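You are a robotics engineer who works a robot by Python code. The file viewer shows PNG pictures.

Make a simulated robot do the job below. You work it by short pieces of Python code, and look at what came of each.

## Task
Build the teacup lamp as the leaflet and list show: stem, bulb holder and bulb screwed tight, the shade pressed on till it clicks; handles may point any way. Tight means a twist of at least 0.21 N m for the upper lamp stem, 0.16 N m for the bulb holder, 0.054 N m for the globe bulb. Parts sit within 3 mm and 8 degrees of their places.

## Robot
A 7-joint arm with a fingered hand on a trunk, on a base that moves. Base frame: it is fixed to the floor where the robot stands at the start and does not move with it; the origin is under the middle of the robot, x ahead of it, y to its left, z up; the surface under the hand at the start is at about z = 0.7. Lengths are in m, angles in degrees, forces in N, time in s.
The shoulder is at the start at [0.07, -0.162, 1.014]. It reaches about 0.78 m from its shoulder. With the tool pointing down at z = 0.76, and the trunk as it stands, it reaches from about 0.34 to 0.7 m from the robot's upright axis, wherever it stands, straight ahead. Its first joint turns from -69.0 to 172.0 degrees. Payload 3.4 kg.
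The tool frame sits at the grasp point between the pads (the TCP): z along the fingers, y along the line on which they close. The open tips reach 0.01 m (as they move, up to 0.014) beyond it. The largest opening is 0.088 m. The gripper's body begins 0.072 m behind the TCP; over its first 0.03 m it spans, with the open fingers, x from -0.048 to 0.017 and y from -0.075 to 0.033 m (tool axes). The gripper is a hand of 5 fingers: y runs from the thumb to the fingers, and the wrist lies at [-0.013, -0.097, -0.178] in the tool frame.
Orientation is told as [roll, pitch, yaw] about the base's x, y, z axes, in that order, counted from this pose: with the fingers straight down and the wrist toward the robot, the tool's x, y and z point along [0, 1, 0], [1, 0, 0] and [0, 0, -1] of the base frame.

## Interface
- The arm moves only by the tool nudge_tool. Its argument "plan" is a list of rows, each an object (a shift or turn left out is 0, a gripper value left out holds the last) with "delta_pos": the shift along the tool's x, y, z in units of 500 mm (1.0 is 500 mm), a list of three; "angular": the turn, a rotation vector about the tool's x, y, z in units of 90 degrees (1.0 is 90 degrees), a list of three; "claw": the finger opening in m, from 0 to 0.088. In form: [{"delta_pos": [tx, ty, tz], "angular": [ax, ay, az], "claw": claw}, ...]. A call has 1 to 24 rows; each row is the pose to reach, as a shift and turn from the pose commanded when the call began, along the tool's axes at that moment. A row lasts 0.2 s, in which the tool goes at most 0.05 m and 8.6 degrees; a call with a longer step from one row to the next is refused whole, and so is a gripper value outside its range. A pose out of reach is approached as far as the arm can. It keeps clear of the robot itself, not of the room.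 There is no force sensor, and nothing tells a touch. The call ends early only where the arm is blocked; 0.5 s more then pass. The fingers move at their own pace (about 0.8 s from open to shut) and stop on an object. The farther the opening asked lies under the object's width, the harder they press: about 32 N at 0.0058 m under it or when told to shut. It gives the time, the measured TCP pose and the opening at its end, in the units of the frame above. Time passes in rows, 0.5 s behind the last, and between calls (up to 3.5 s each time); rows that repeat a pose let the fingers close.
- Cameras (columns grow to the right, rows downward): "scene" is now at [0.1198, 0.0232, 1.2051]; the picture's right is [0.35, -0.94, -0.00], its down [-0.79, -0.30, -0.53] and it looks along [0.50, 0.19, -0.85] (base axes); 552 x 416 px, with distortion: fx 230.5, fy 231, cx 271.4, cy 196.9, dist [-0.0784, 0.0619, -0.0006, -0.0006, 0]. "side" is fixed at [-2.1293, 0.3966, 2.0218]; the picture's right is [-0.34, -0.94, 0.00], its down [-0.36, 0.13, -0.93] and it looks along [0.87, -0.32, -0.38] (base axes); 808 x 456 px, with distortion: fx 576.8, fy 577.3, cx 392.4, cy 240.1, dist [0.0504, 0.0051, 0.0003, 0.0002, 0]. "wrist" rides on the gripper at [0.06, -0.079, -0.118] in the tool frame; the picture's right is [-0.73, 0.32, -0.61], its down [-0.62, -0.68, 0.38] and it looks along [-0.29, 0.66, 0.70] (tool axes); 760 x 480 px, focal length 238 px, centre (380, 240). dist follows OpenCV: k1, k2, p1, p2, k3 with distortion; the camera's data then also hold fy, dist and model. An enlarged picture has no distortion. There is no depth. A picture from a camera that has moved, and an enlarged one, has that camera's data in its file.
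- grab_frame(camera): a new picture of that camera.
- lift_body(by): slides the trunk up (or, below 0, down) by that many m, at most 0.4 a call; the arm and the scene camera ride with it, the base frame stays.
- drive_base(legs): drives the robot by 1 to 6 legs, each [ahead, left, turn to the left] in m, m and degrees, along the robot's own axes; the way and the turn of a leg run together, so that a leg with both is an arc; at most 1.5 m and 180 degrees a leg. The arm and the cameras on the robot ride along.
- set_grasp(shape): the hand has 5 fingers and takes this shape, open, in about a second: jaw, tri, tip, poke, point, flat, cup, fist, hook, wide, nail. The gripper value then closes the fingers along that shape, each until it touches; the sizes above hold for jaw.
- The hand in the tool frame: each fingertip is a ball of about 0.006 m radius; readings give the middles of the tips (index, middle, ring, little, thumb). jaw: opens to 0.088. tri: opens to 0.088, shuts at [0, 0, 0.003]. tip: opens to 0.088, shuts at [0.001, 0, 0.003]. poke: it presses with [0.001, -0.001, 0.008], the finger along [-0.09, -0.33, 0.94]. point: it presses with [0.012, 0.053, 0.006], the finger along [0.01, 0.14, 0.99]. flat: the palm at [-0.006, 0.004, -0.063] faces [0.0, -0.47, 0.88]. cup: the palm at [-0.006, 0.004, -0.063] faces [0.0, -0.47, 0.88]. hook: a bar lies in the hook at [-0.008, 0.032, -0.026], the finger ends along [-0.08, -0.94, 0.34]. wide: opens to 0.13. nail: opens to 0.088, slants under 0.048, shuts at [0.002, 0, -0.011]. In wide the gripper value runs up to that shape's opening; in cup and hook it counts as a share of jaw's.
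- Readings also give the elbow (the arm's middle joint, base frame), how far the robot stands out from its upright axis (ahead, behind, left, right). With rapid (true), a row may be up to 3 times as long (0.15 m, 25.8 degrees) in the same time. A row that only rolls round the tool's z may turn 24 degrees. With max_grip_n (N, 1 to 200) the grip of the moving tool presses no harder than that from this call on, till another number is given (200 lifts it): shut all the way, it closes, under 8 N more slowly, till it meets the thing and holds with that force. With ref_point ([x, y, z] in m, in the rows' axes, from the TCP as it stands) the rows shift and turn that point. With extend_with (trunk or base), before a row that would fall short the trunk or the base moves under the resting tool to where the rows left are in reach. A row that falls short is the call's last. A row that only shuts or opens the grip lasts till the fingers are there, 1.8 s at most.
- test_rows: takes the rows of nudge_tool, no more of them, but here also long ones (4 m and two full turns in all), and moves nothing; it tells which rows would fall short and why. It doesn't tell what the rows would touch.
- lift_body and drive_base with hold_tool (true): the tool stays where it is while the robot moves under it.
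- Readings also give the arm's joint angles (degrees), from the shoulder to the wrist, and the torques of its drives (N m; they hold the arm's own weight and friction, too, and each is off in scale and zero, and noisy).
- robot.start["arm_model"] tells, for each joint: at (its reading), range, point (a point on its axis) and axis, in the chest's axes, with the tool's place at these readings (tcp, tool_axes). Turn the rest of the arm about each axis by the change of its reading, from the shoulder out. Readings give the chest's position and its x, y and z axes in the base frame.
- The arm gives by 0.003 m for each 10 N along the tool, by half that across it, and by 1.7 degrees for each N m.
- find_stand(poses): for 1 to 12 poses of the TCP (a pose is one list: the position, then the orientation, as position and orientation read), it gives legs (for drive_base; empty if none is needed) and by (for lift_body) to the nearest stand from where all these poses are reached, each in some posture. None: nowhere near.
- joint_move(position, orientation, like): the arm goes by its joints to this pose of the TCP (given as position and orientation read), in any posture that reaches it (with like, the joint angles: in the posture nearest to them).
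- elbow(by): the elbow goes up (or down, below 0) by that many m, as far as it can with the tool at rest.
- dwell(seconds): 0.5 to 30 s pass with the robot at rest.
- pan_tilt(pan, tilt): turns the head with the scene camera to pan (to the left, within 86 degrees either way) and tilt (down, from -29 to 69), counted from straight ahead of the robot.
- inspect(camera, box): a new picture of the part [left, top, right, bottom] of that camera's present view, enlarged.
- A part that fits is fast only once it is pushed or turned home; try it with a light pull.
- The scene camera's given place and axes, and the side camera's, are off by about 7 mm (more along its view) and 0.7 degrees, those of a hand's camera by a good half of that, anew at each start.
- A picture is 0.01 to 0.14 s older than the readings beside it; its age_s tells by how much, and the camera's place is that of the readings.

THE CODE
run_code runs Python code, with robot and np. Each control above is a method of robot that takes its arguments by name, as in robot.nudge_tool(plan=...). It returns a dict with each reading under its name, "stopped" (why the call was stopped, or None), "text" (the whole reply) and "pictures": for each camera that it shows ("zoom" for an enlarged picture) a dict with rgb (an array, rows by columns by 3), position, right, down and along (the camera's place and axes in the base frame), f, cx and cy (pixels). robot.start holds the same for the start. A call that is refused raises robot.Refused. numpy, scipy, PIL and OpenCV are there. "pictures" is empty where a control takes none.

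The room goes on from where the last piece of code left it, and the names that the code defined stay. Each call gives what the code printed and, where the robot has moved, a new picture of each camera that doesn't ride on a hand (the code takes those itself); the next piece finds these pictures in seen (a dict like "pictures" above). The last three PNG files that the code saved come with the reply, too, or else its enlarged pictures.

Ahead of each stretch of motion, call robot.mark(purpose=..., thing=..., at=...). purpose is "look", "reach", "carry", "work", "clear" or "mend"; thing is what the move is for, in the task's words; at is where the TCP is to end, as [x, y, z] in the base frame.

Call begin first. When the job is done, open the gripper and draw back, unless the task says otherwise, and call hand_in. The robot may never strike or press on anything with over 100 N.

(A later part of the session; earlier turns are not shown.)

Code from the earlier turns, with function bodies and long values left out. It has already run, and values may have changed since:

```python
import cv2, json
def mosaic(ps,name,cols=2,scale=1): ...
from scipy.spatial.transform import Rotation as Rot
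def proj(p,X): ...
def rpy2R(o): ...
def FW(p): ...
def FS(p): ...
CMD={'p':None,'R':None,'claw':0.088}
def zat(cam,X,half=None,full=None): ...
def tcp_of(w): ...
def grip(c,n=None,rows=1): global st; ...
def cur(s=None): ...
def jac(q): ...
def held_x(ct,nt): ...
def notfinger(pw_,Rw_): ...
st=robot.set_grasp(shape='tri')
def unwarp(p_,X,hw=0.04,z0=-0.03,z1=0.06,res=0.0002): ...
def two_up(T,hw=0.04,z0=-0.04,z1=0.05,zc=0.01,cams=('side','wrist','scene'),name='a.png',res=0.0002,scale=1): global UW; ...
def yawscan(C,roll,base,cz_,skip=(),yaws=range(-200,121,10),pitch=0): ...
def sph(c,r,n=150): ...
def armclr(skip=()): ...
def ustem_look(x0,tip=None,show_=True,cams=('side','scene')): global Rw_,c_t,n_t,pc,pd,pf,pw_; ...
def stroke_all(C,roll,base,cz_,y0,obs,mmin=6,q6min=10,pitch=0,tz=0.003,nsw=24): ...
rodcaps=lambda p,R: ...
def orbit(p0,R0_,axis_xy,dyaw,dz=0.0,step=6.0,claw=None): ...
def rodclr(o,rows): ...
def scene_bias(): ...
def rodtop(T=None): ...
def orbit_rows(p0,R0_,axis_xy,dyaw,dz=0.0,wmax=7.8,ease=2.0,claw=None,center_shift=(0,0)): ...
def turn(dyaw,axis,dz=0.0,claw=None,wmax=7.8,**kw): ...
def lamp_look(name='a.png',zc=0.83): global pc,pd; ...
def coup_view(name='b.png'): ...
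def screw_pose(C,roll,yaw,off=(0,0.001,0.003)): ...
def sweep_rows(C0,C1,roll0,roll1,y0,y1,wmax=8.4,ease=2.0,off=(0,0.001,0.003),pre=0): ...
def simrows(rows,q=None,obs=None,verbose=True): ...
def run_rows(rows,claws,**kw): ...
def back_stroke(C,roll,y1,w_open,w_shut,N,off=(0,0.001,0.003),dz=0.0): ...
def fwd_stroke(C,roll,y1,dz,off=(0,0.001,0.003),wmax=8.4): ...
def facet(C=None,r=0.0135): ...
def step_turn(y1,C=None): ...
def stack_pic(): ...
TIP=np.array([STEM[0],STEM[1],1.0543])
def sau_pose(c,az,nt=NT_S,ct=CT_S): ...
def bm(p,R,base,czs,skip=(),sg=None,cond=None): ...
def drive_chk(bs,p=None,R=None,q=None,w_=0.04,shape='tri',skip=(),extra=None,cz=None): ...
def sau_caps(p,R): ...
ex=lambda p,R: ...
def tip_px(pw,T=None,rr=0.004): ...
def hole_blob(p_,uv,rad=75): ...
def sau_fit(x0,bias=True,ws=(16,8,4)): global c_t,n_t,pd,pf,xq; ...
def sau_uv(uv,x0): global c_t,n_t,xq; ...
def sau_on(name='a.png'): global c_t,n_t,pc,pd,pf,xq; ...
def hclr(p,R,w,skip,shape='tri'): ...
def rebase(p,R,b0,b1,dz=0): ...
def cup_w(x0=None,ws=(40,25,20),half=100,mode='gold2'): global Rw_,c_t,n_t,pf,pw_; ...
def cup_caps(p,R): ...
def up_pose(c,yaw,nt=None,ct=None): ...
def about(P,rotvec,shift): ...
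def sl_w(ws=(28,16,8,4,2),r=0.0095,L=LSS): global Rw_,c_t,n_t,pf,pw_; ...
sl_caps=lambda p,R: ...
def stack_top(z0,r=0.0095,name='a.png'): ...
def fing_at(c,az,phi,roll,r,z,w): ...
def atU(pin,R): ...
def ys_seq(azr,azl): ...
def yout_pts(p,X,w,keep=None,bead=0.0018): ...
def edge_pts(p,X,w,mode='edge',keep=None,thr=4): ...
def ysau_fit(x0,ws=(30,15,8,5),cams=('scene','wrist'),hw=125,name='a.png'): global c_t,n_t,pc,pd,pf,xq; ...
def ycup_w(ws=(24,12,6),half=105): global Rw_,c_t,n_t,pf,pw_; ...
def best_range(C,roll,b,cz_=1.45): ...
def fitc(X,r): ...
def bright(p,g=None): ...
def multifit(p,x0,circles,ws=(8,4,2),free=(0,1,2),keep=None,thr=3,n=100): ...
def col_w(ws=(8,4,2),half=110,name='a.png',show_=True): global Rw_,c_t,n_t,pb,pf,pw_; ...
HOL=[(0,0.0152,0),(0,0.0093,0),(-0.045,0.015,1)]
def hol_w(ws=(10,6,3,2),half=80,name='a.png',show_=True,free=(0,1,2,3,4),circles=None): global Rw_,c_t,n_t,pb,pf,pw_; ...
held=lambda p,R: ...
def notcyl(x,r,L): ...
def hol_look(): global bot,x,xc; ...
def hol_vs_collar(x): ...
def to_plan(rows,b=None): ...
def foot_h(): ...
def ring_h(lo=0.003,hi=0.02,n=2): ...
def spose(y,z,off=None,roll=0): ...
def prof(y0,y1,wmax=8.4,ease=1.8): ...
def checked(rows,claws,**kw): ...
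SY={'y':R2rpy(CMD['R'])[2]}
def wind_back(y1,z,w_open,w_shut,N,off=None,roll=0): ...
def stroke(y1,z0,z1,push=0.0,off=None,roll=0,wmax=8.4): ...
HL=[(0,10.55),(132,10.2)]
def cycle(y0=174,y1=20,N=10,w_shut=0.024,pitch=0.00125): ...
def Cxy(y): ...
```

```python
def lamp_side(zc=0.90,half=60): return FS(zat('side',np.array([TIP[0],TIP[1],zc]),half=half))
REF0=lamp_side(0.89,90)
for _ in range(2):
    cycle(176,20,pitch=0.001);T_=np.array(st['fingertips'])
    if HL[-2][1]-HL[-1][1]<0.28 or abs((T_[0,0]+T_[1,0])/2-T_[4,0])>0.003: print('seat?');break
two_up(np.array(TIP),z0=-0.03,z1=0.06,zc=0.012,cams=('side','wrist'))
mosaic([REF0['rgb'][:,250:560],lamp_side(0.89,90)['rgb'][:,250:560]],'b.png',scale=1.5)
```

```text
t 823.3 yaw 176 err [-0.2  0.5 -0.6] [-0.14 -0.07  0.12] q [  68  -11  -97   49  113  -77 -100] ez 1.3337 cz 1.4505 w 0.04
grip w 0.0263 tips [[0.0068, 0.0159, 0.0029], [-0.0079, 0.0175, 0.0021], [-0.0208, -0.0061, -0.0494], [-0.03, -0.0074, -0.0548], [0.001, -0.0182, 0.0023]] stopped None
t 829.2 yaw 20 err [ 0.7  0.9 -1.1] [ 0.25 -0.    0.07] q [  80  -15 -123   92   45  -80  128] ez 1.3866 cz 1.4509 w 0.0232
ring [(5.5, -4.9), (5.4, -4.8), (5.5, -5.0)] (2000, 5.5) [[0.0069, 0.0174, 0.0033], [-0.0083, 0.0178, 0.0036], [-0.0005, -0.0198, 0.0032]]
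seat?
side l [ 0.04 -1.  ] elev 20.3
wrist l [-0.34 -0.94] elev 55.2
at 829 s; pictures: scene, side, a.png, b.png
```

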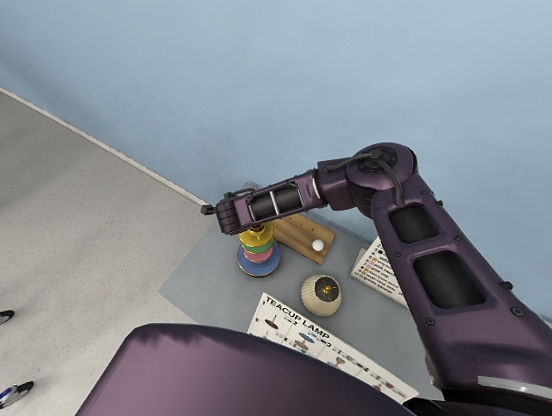

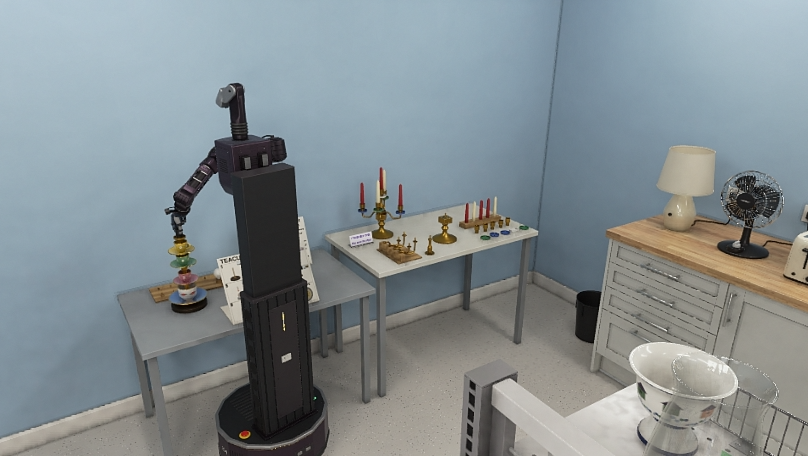

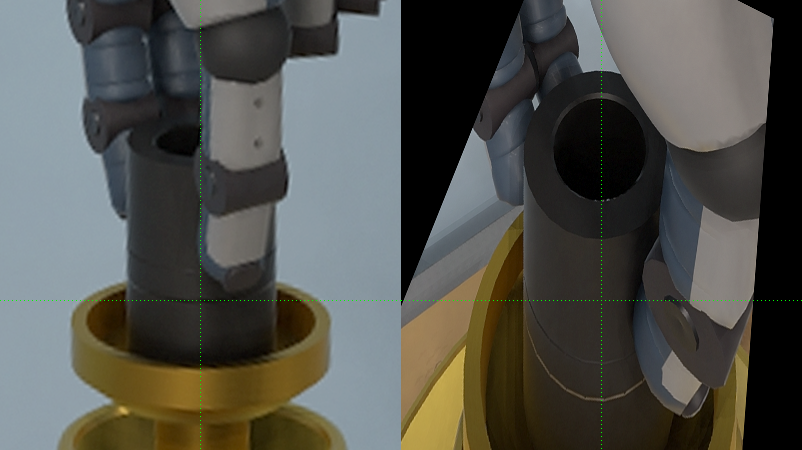

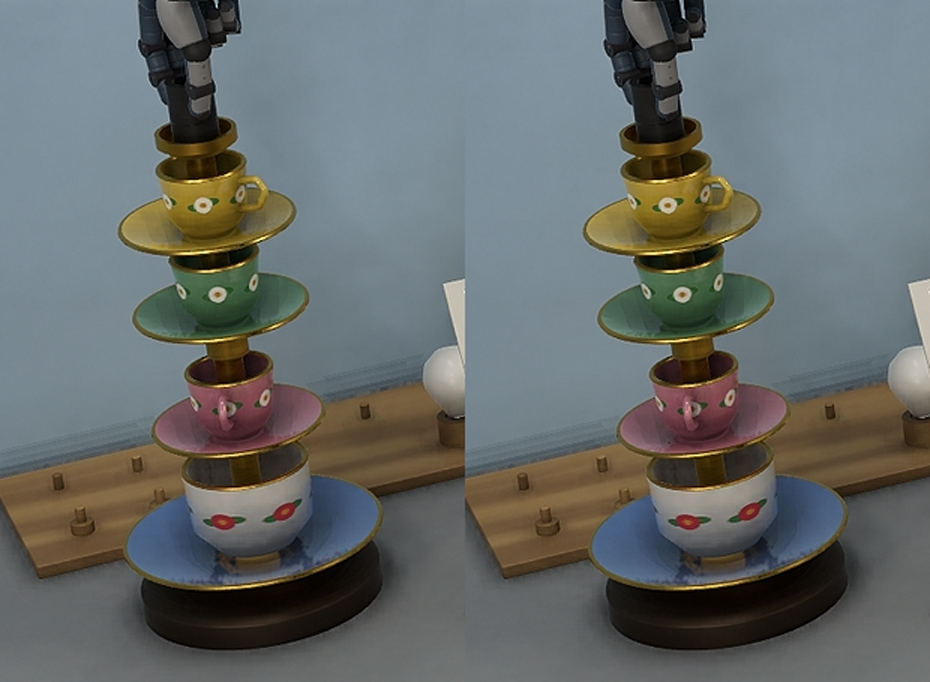

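```python
c_t=CMD['R'].T@(np.array([0.4828,0.4908,1.0852])-cur()[0]);n_t=np.array([0,0,-1.])
x=hol_w(show_=False,ws=(12,8,4,2),circles=HOL[:2],free=(0,1,2))
def facet(x=None,Ns=(24,),plot=False,reps=2):
    outs=[]
    for _ in range(reps):
        xx=held_x(c_t,n_t);z=zat('wrist',xx[:3]-[0,0,0.02],half=64);p=FW(z);pw,Rw=tcp_of(z);xx[:3]+=pw-cur()[0];xx[3:]=0;nf=notfinger(pw,Rw)
        xx=multifit(bright(p,2.2),xx,HOL[:2],ws=(8,4,2),keep=nf)
        v=p['position']-xx[:3];a0=np.arctan2(v[1],v[0]);A=a0+np.radians(np.arange(-72,72,0.25));dzs=np.arange(-0.0305,-0.0245,0.00004)
        G=xx[:3]+np.stack([0.015*np.cos(A)[None]+0*dzs[:,None],0.015*np.sin(A)[None]+0*dzs[:,None],dzs[:,None]+0*A[None]],-1)
        uv=proj(p,G.reshape(-1,3)).reshape(len(dzs),len(A),2).astype('f4');im=cv2.remap(p['rgb'],uv[...,0],uv[...,1],cv2.INTER_CUBIC).astype('f4').mean(2)
        im=cv2.GaussianBlur(im,(0,0),1.5);d=np.abs(im-np.median(im,0));ok=nf(p,G[len(dzs)//2])&(d.max(0)>6)
        w=np.clip(d-0.5*d.max(0),0,None);h=(w*dzs[:,None]).sum(0)/w.sum(0);t=A-a0
        for it in range(2):
            M=np.vander(t,6);res=h-M@np.linalg.lstsq(M[ok],h[ok],rcond=None)[0];ok&=np.abs(res)<0.0004
        for N in Ns:
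            zc=(res[ok]*np.exp(1j*N*A[ok])).mean()*2;outs.append((N,round(float(abs(zc))*1e3,3),round(float(np.degrees(np.angle(zc))/N%(360/N)),1)))
    if plot: mosaic([np.dstack([np.clip(im*2,0,255).astype('u1')]*3)],'a.png',cols=1,scale=2)
    return outs
print(facet(Ns=(12,16,18,20,24,28,32,36),plot=True,reps=1))
```

```text
top [0.484  0.4908 1.0839] tilt [ 0.2 -0. ] (0.36, 95) c_t [-0.0013  0.001  -0.0087] n_t [ 0.0006 -0.0002 -1.    ] [[0.0069, 0.0174, 0.0033], [-0.0083, 0.0178, 0.0036], [-0.0005, -0.0198, 0.0032]]
[(12, 0.013, 11.0), (16, 0.019, 10.0), (18, 0.005, 17.3), (20, 0.019, 9.9), (24, 0.016, 11.5), (28, 0.087, 2.7), (32, 0.029, 3.5), (36, 0.02, 3.4)]
at 829 s; pictures: a.png
```

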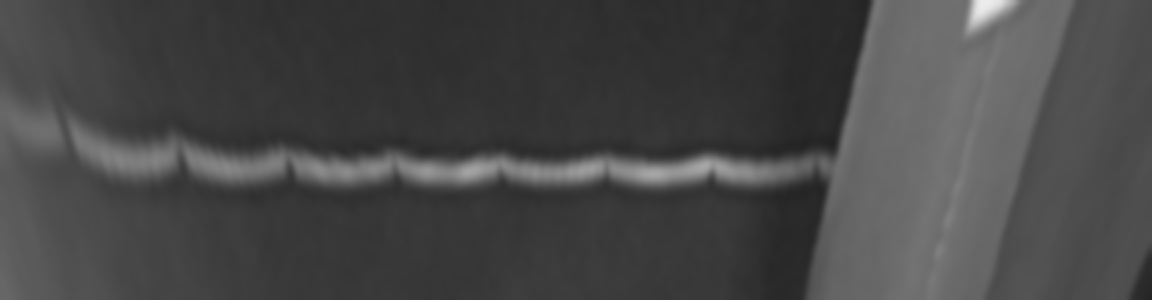

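```python
def yawerr(n=6):
    v=[]
    for _ in range(n):
        p,R=tcp_of(robot.grab_frame(camera='wrist')['pictures']['wrist']);v.append(np.degrees(Rot.from_matrix(R@CMD['R'].T).as_rotvec())[2])
    return round(float(np.mean(v)),2),round(float(np.std(v)),2),round(float(np.degrees(Rot.from_matrix(rpy2R(st['orientation'])@CMD['R'].T).as_rotvec())[2]),2)
def tstate():
    T_=np.array(st['fingertips']);print('yaw %.0f'%SY['y'],'facet',facet(Ns=(28,)),'yawerr',yawerr(2),'tips',T_[[0,1,4]].tolist(),'tq',st['joint torques'][4:],'ring',ring_h(lo=0.002,hi=0.012,n=1))
tstate()
ZG=1.0742
wind_back(110,ZG,0.040,0.018,20);c_t=CMD['R'].T@(np.array([0.4822,0.4910,1.0845])-cur()[0]);tstate()
stroke(92,ZG,ZG,wmax=5);tstate()
```

```text
yaw 20 facet [(28, 0.087, 2.6), (28, 0.086, 2.5)] yawerr (0.15, 0.0, 0.0) tips [[0.0069, 0.0174, 0.0033], [-0.0083, 0.0178, 0.0036], [-0.0005, -0.0198, 0.0032]] tq [-0.21, -0.37, 0.17] ring [(5.4, -5.1)]
t 833.3 yaw 110 err [ 0.7 -0.6 -0.6] [-0.14 -0.04  0.07] q [  84    2 -124   90   74  -20   12] ez 1.4017 cz 1.4526 w 0.041
grip w 0.0197 tips [[0.0075, 0.0162, 0.0041], [-0.0076, 0.0185, 0.0031], [-0.021, -0.0065, -0.0508], [-0.0303, -0.0063, -0.0553], [0.0002, -0.0162, 0.0023]] stopped None
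yaw 110 facet [(28, 0.086, 1.9), (28, 0.087, 1.7)] yawerr (0.13, 0.0, 0.1) tips [[0.0075, 0.0162, 0.0041], [-0.0076, 0.0185, 0.0031], [0.0002, -0.0162, 0.0023]] tq [-0.06, 0.16, 0.15] ring [(5.5, -3.8)]
t 836.6 yaw 92 err [-0.4  0.6 -0.4] [0.08 0.36 0.21] q [  73    7 -110   96   45  -39   41] ez 1.3504 cz 1.452 w 0.0209
yaw 92 facet [(28, 0.088, 2.7), (28, 0.087, 2.7)] yawerr (0.21, 0.0, 0.2) tips [[0.0077, 0.0163, 0.0026], [-0.0071, 0.0183, 0.0028], [-0.0014, -0.0167, 0.0017]] tq [-0.3, 0.01, 0.18] ring [(5.4, -4.9)]
at 837 s; pictures: scene, side, 2945_zoom.png, 2949_zoom.png, 2954_zoom.png
```

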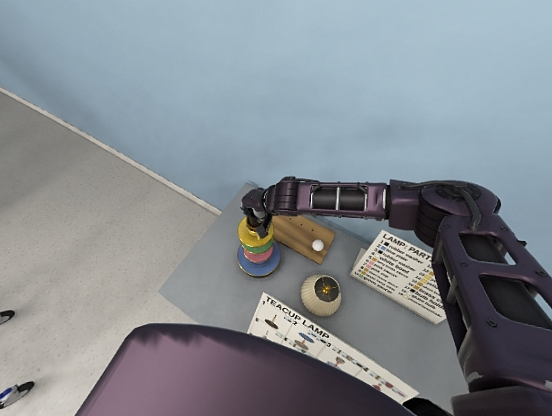

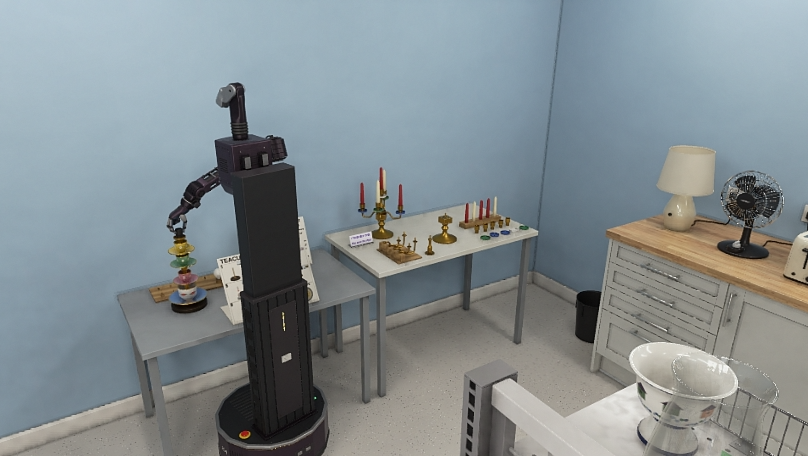

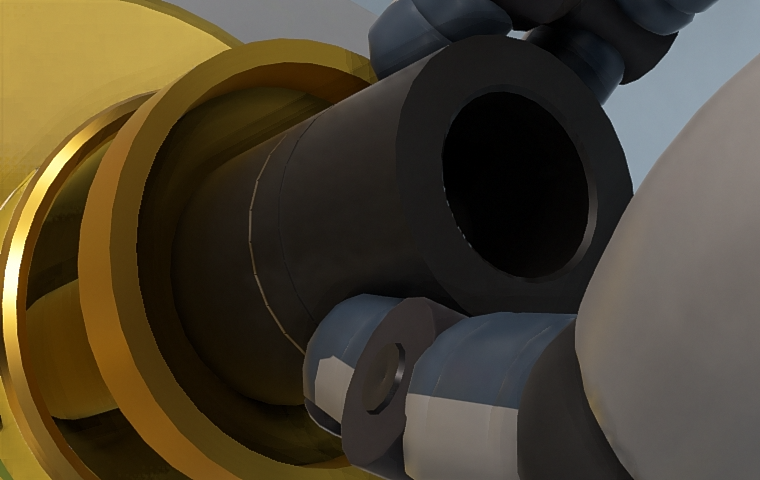

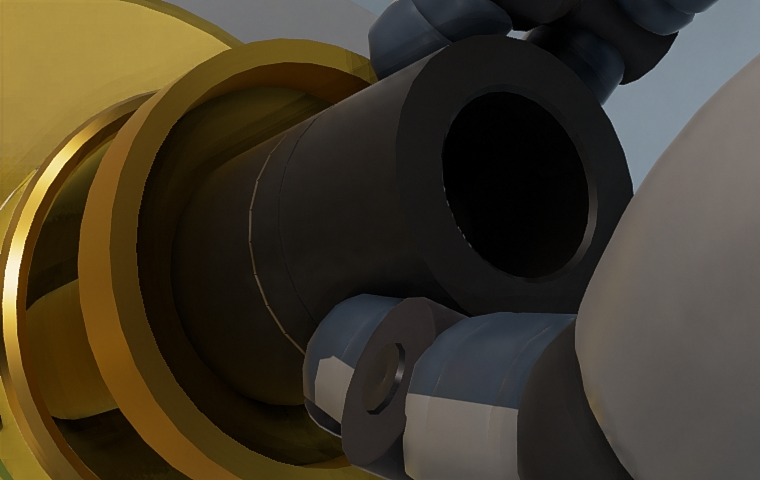

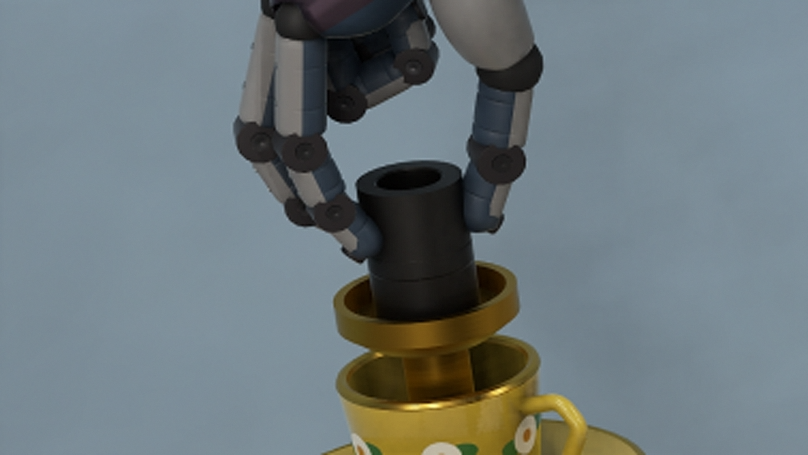

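```python
stroke(85,ZG,ZG,wmax=3.5);tstate()
mosaic([zat('wrist',held_x(c_t,n_t)[:3]-[0,0,0.01],half=110)['rgb']],'a.png',cols=1)
```

```text
t 838.0 yaw 85 err [-1.7  1.   0.1] [ 0.09 -0.01  0.23] q [  70    7 -107   98   38  -46   49] ez 1.3349 cz 1.452 w 0.021
yaw 85 facet [(28, 0.097, 9.0), (28, 0.099, 9.0)] yawerr (0.26, 0.0, 0.2) tips [[0.0077, 0.0163, 0.0026], [-0.0078, 0.0179, 0.0031], [-0.0014, -0.0167, 0.0017]] tq [-0.53, -0.33, 0.34] ring [(5.4, -4.7)]
at 838 s; pictures: scene, side, a.png
```

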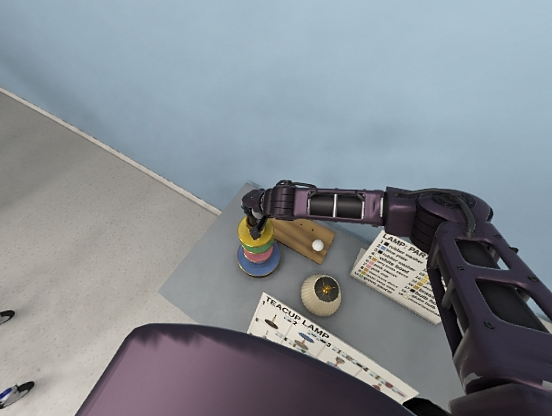

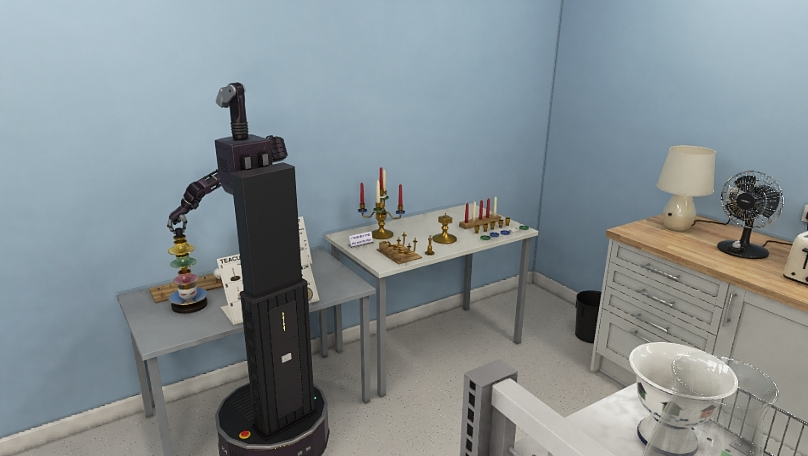

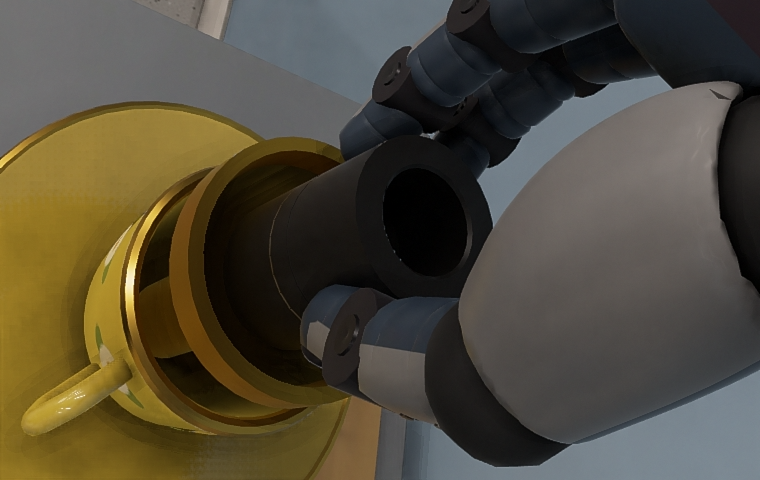

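```python
stroke(65.7,ZG,ZG,wmax=5);tstate()
mosaic([zat('wrist',held_x(c_t,n_t)[:3]-[0,0,0.01],half=110)['rgb']],'a.png',cols=1)
```

```text
t 839.6 yaw 66 err [-0.3  0.7 -1. ] [0.13 0.07 0.17] q [  64    6 -103  100   27  -63   68] ez 1.31 cz 1.4501 w 0.0208
yaw 66 facet [(28, 0.048, 12.1), (28, 0.064, 11.9)] yawerr (0.15, 0.0, 0.2) tips [[0.0062, 0.0158, 0.0041], [-0.0079, 0.0165, 0.0034], [-0.001, -0.0171, 0.0018]] tq [-0.11, 0.0, 0.38] ring [(5.4, -5.0)]
at 840 s; pictures: scene, side, a.png
```

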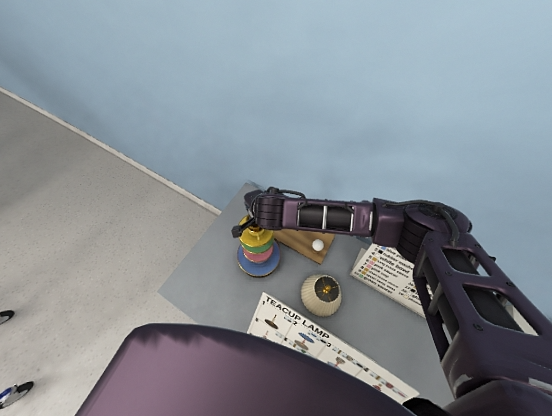

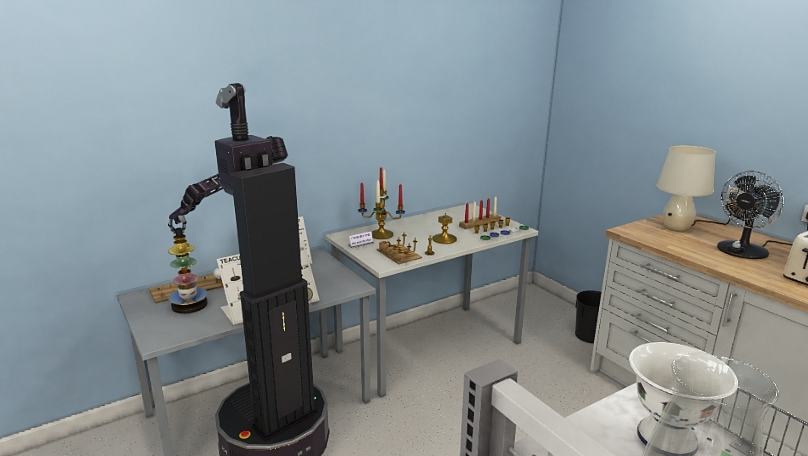

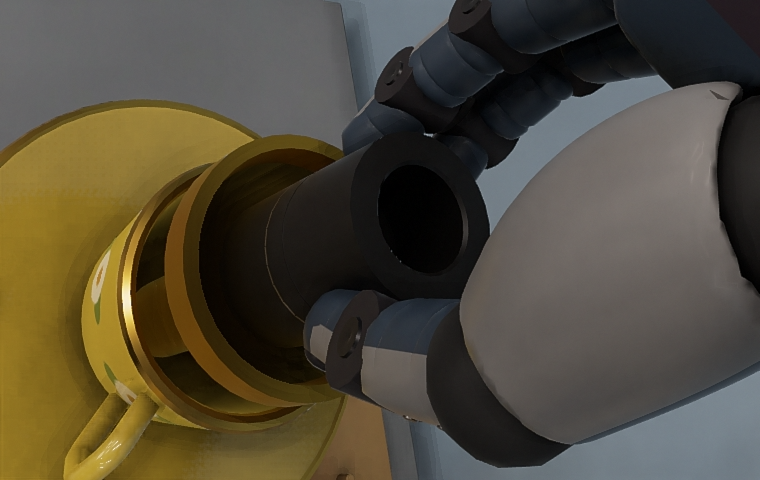

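```python
grip(0.012,30);tstate()
stroke(55.7,ZG,ZG,wmax=3.5);tstate()
mosaic([zat('wrist',held_x(c_t,n_t)[:3]-[0,0,0.01],half=110)['rgb']],'a.png',cols=1)
```

```text
grip w 0.0186 tips [[0.0043, 0.017, 0.0031], [-0.0102, 0.0148, 0.0015], [-0.0211, -0.004, -0.0552], [-0.031, -0.0048, -0.0593], [-0.0011, -0.0153, 0.0012]] stopped None
yaw 66 facet [(28, 0.072, 10.4), (28, 0.053, 9.7)] yawerr (0.21, 0.0, 0.3) tips [[0.0043, 0.017, 0.0031], [-0.0102, 0.0148, 0.0015], [-0.0011, -0.0153, 0.0012]] tq [-0.25, 0.15, 0.39] ring [(5.4, -5.6)]
t 842.0 yaw 56 err [ 2.4 -0.9 -0.2] [-0.05 -0.23  0.21] q [  62    4 -101  100   24  -72   76] ez 1.2987 cz 1.4495 w 0.0178
yaw 56 facet [(28, 0.073, 9.8), (28, 0.061, 8.0)] yawerr (0.21, 0.0, 0.2) tips [[0.0046, 0.018, 0.0037], [-0.0076, 0.015, 0.0021], [-0.0001, -0.0153, 0.0018]] tq [0.34, 1.13, 0.6] ring [(5.3, -5.1)]
at 842 s; pictures: scene, side, a.png
```

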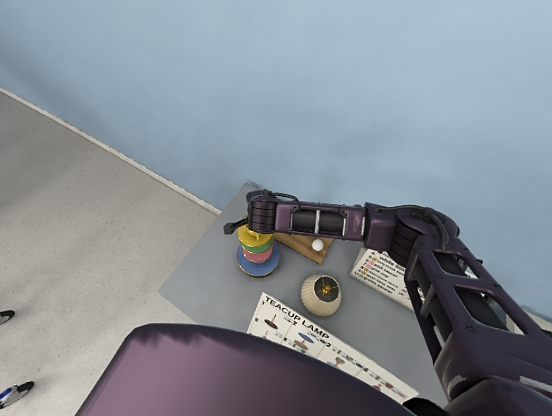

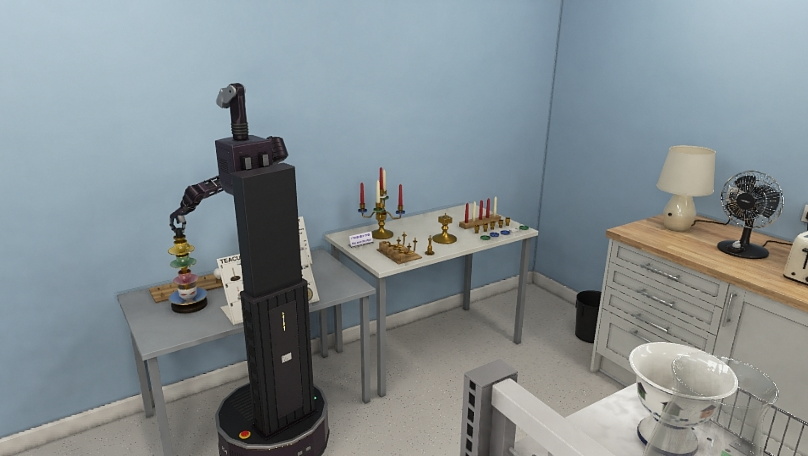

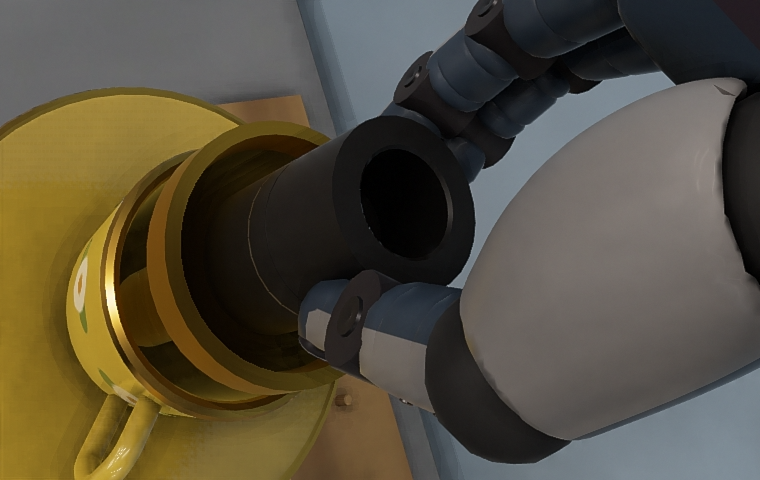

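```python
a=lamp_side(0.89,90)
A_=REF0['rgb'][:,250:560];B_=a['rgb'][:,250:560]
mosaic([A_,B_,np.clip(np.abs(A_.astype(int)-B_)*3,0,255).astype('u1')],'b.png',cols=3,scale=1.5)
two_up(np.array(TIP),z0=-0.03,z1=0.06,zc=0.012,cams=('side','wrist'))
x=hol_w(show_=False,ws=(20,12,8,4,2),circles=HOL[:2],free=(0,1,2))
```

```text
side l [ 0.04 -1.  ] elev 20.3
wrist l [ 0.3  -0.95] elev 55.9
top [0.4877 0.488  1.0826] tilt [-0.1 -0.3] (0.5, 30) c_t [-0.0036  0.001  -0.0045] n_t [ 0.0019 -0.0004 -1.    ] [[0.0046, 0.018, 0.0037], [-0.0076, 0.015, 0.0021], [-0.0001, -0.0153, 0.0018]]
at 842 s; pictures: b.png, a.png
```

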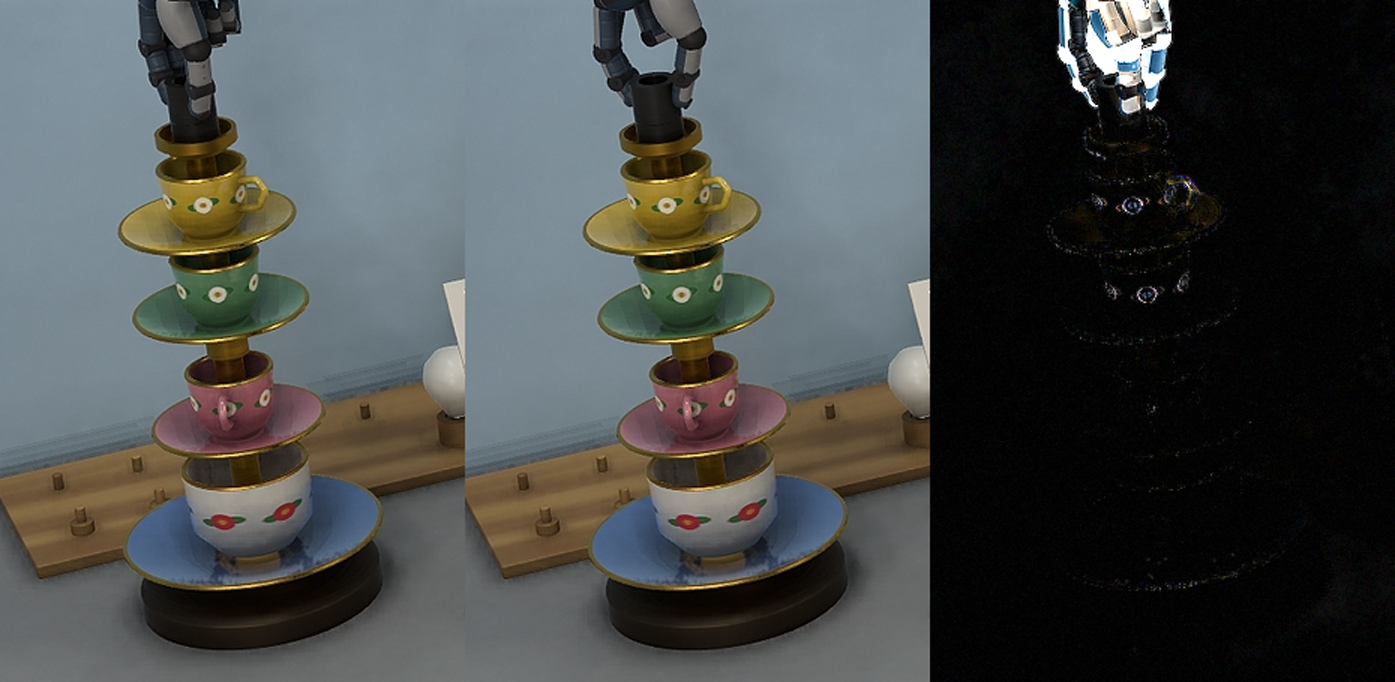

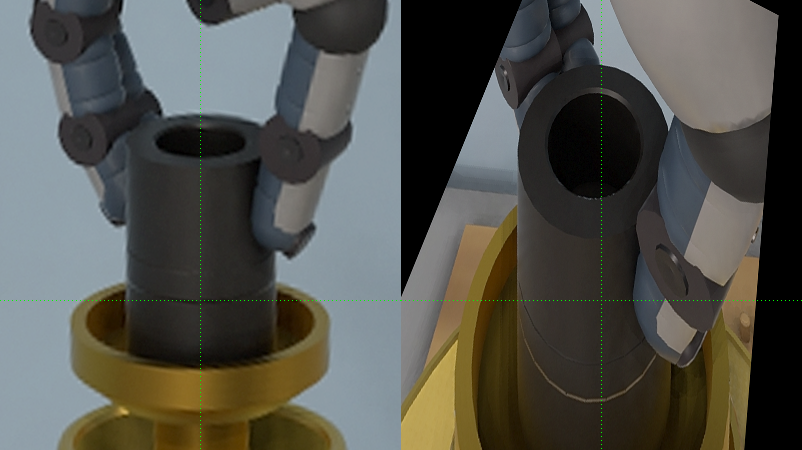

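```python
def twist(q,tq):
    p,R,J,P=jac(np.radians(np.array(q,float)));Z=J[3:,4:];c=p+R@[0,0,0.003]
    # torques of the last three joints from force F at c and twist T about the tool's z
    Jv=J[:3,4:]+np.cross(Z.T,c-p).T;A=Jv.T;n=np.linalg.svd(A.T)[2][-1];k=n@(Z.T@R[:,2]);n=n/k
    return float(n@np.array(tq)),n.round(2),np.linalg.svd(A)[1].round(3)
for nm,q,tq in [('open 82',[61.2,10.1,-91.6,101.8,38.6,-58,39.7],[-0.16,0.5,0.16]),('20 slip',[80,-15,-123,92,45,-80,128],[-0.21,-0.37,0.17]),('110 fresh',[84,2,-124,90,74,-20,12],[-0.06,0.16,0.15]),('92',[73,7,-110,96,45,-39,41],[-0.3,0.01,0.18]),('85',[70,7,-107,98,38,-46,49],[-0.53,-0.33,0.34]),('66',[64,6,-103,100,27,-63,68],[-0.11,0,0.38]),('66 30N',[64,6,-103,100,27,-63,68],[-0.25,0.15,0.39]),('56',[62,4,-101,100,24,-72,76],[0.34,1.13,0.6])]:
    print(nm,twist(q,tq))
for _ in range(4):
    g=robot.grab_frame(camera='wrist');print([k for k in g if k not in('text','pictures')][:20],g.get('joint torques'))
print(g['text'][:600])
```

```text
open 82 (0.12273516715703657, array([-0.11, -0.16,  1.18]), array([0.208, 0.181, 0.   ]))
20 slip (0.1859749930096518, array([ 0.16, -0.09,  1.09]), array([0.206, 0.197, 0.   ]))
110 fresh (0.24268201699239836, array([-0.45, -0.1 ,  1.55]), array([0.206, 0.1  , 0.   ]))
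92 (0.2597469652771375, array([-0.14, -0.17,  1.23]), array([0.208, 0.14 , 0.   ]))
85 (0.5048491497300646, array([-0.09, -0.18,  1.18]), array([0.208, 0.154, 0.   ]))
66 (0.42616271735786276, array([-0.  , -0.19,  1.12]), array([0.208, 0.181, 0.   ]))
66 30N (0.4093393635688484, array([-0.  , -0.19,  1.12]), array([0.208, 0.181, 0.   ]))
56 (0.46727581032433113, array([ 0.03, -0.19,  1.11]), array([0.208, 0.192, 0.   ]))
['stopped', 'taken'] None
['stopped', 'taken'] None
['stopped', 'taken'] None
['stopped', 'taken'] None
taken
at 842 s; pictures: none, as the robot has not moved
```

```python
def tw(): return round(twist(st['joint angles'],st['joint torques'])[0],2)
def cups_turn(ref=None):
    """side shift (mm) of the flowers on each cup against a reference picture"""
    out=[];cur_=[]
    for i,z0 in enumerate((0.855,0.94,1.004)):
        T=np.array([TIP[0],TIP[1],z0]);g=np.mean([unwarp(FS(zat('side',T,half=20)),T,0.014,-0.02,0.004,0.0001)[0].astype('f4') for _ in range(2)],0).mean(2);cur_.append(g)
        if ref is not None:
            W=np.eye(2,3,dtype='f4');cv2.findTransformECC(ref[i],g,W,cv2.MOTION_TRANSLATION,(3,100,1e-6),None,5);out.append((W[:,2]*0.1).round(2).tolist())
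    if ref is not None: print('cups pink/green/yellow shift mm',out)
    return cur_
CUP0=cups_turn()
def tstate():
    T_=np.array(st['fingertips']);p=cur()[0]
    print('yaw %.0f'%SY['y'],'T',tw(),'yawerr',yawerr(1),'poserr',((p-CMD['p'])*1e3).round(1),'facet',[f[1:] for f in facet(Ns=(28,))],'tips',T_[[0,1,4]].tolist(),'tq',st['joint torques'][4:]);cups_turn(CUP0)
def setc():
    global c_t,n_t
    p,R=cur();c_t=R.T@(np.array([0.4825,0.4909,1.0845])-p);n_t=np.array([0,0,-1.]);return hol_w(show_=False,ws=(20,12,8,4,2),circles=HOL[:2],free=(0,1,2))
grip(0.040,30);setc();tstate()
```

```text
grip w 0.0403 tips [[0.0068, 0.0257, 0.0041], [-0.0073, 0.0256, 0.0042], [-0.0211, -0.0059, -0.0469], [-0.0307, -0.0071, -0.0537], [-0.0002, -0.0271, 0.0023]] stopped None
top [0.4832 0.4919 1.0858] tilt [-0.1  0. ] (0.41, 121) c_t [-0.0001  0.003  -0.0082] n_t [ 0.0012 -0.0001 -1.    ] [[0.0068, 0.0257, 0.0041], [-0.0073, 0.0256, 0.0042], [-0.0002, -0.0271, 0.0023]]
Traceback (most recent call last):
  File "code346", line 18, in <module>
    grip(0.040,30);setc();tstate()
                          ~~~~~~^^
  File "code346", line 14, in tstate
    print('yaw %.0f'%SY['y'],'T',tw(),'yawerr',yawerr(1),'poserr',((p-CMD['p'])*1e3).round(1),'facet',[f[1:] for f in facet(Ns=(28,))],'tips',T_[[0,1,4]].tolist(),'tq',st['joint torques'][4:]);cups_turn(CUP0)
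                                 ~~^^
  File "code346", line 1, in tw
    def tw(): return round(twist(st['joint angles'],st['joint torques'])[0],2)
                           ~~~~~^^^^^^^^^^^^^^^^^^^^^^^^^^^^^^^^^^^^^^^^
  File "code345", line 6, in twist
    return float(n@np.array(tq)),n.round(2),np.linalg.svd(A)[1].round(3)
                 ~^~~~~~~~~~~~~
ValueError: matmul: Input operand 1 has a mismatch in its core dimension 0, with gufunc signature (n?,k),(k,m?)->(n?,m?) (size 7 is different from 3)
at 843 s; pictures: scene, side, 3052_zoom.png, 3054_zoom.png, 3059_zoom.png
```

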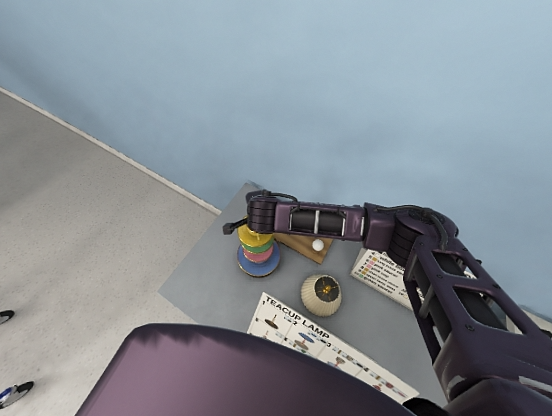

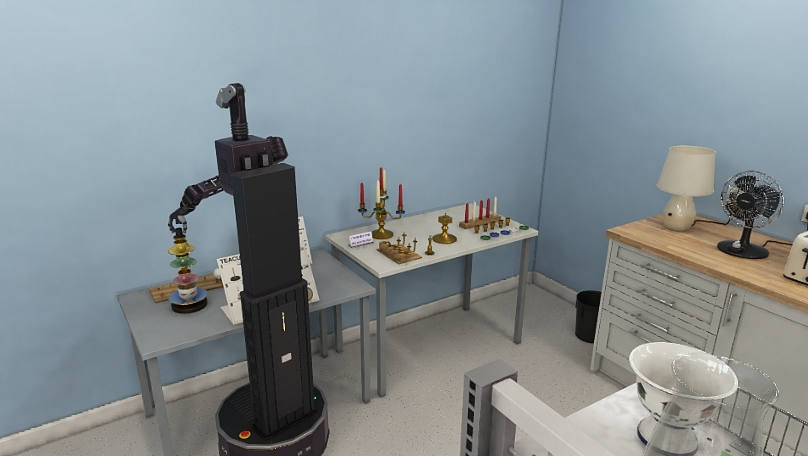

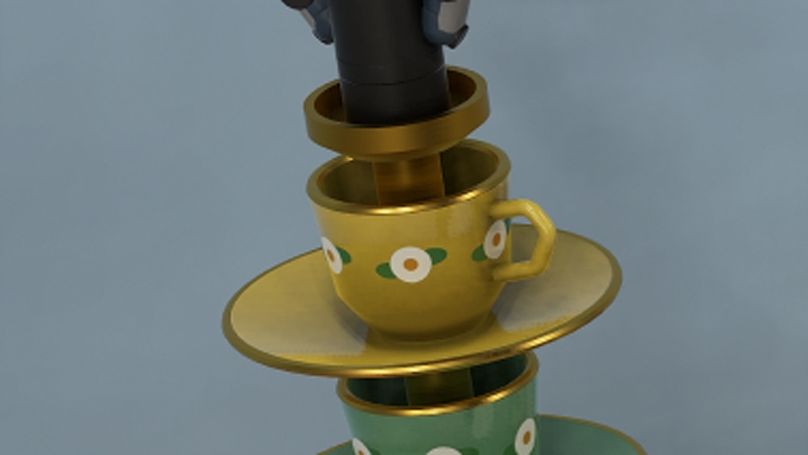

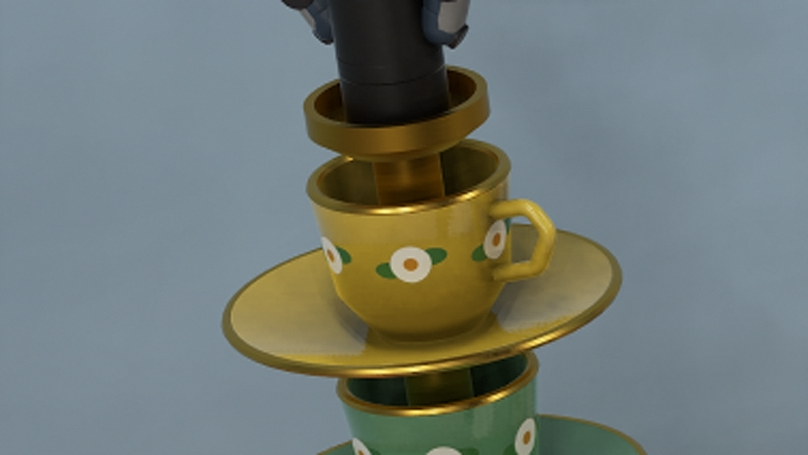

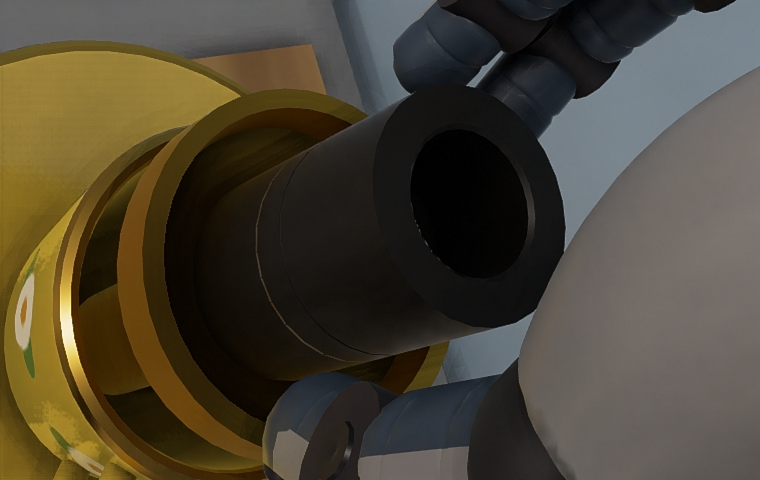

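```python
def tw(): return round(twist(st['joint angles'],st['joint torques'][4:])[0],2)
tstate()
```

```text
yaw 56 T 0.2 yawerr (-0.13, 0.0, -0.1) poserr [ 0.  -0.6  0. ] facet [(0.074, 6.1), (0.073, 6.1)] tips [[0.0068, 0.0257, 0.0041], [-0.0073, 0.0256, 0.0042], [-0.0002, -0.0271, 0.0023]] tq [-0.52, 0.15, 0.22]
cups pink/green/yellow shift mm [[-0.0, -0.0], [-0.019999999552965164, 0.0], [-0.019999999552965164, 0.019999999552965164]]
at 843 s; pictures: 3080_zoom.png, 3082_zoom.png, 3084_zoom.png
```

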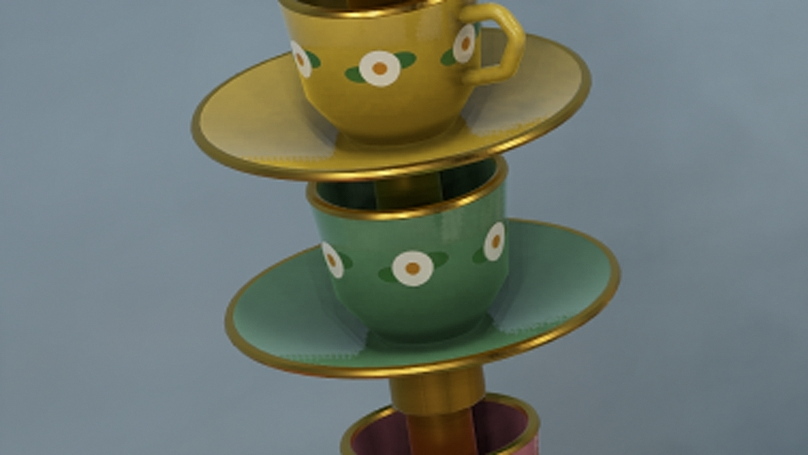

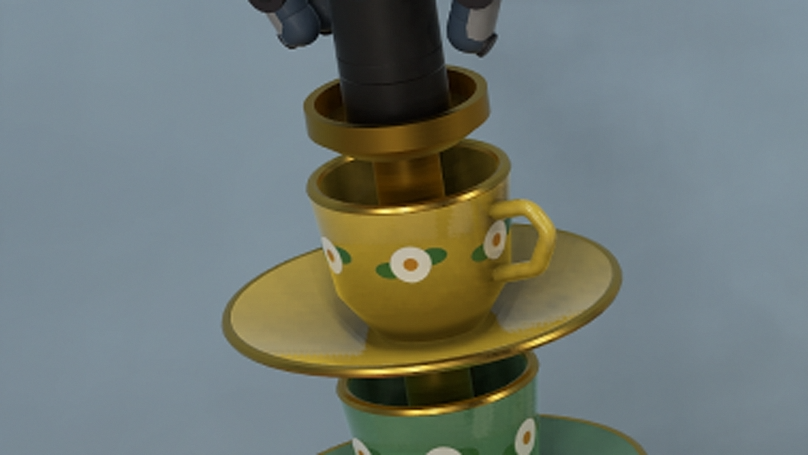

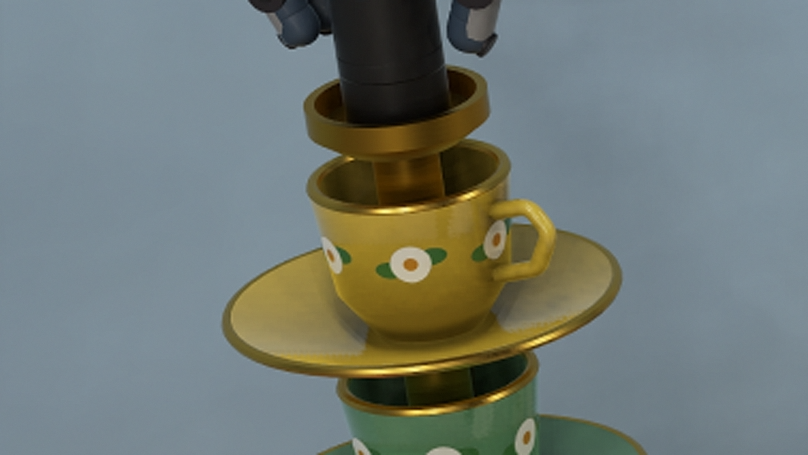

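```python
OF2=np.array([-0.0016,0.0005,0.003])
def wind_only(y1,z,w_open,off=None,roll=0):
    y0=SY['y'];p0,R0_=CMD['p'].copy(),CMD['R'].copy();pa,Ra=spose(y0,z,off,roll);dp=p0-pa;dr=Rot.from_matrix(R0_@Ra.T).as_rotvec();rows=[]
    for s in prof(y0,y1):
        p,R=spose(y0+(y1-y0)*s,z,off,roll);k=max(0,1-2*s);rows.append((p+dp*k,Rot.from_rotvec(dr*k).as_matrix()@R))
    checked(rows,[w_open]*len(rows));SY['y']=y1
ZG=1.0725
wind_only(96,ZG,0.040,OF2);setc();tstate()
```

```text
t 845.2 yaw 96 err [1.2 1.3 0.7] [ 0.28 -0.   -0.07] q [  75    6 -112   95   48  -35   37] ez 1.356 cz 1.4502 w 0.0397
top [0.4837 0.4929 1.0854] tilt [ 0.3 -0. ] (0.28, 95) c_t [-0.0028  0.0012 -0.0089] n_t [-0.0005  0.0013 -1.    ] [[0.0068, 0.0257, 0.0041], [-0.0073, 0.0256, 0.0042], [-0.0002, -0.0271, 0.0023]]
yaw 96 T 0.24 yawerr (-0.03, 0.0, -0.1) poserr [1.2 1.3 0.7] facet [(0.082, 6.7), (0.083, 6.6)] tips [[0.0068, 0.0257, 0.0041], [-0.0073, 0.0256, 0.0042], [-0.0002, -0.0271, 0.0023]] tq [-0.04, 0.43, 0.24]
cups pink/green/yellow shift mm [[0.0, -0.0], [-0.019999999552965164, 0.0], [-0.019999999552965164, 0.019999999552965164]]
at 845 s; pictures: scene, side, 3111_zoom.png, 3113_zoom.png, 3115_zoom.png
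```

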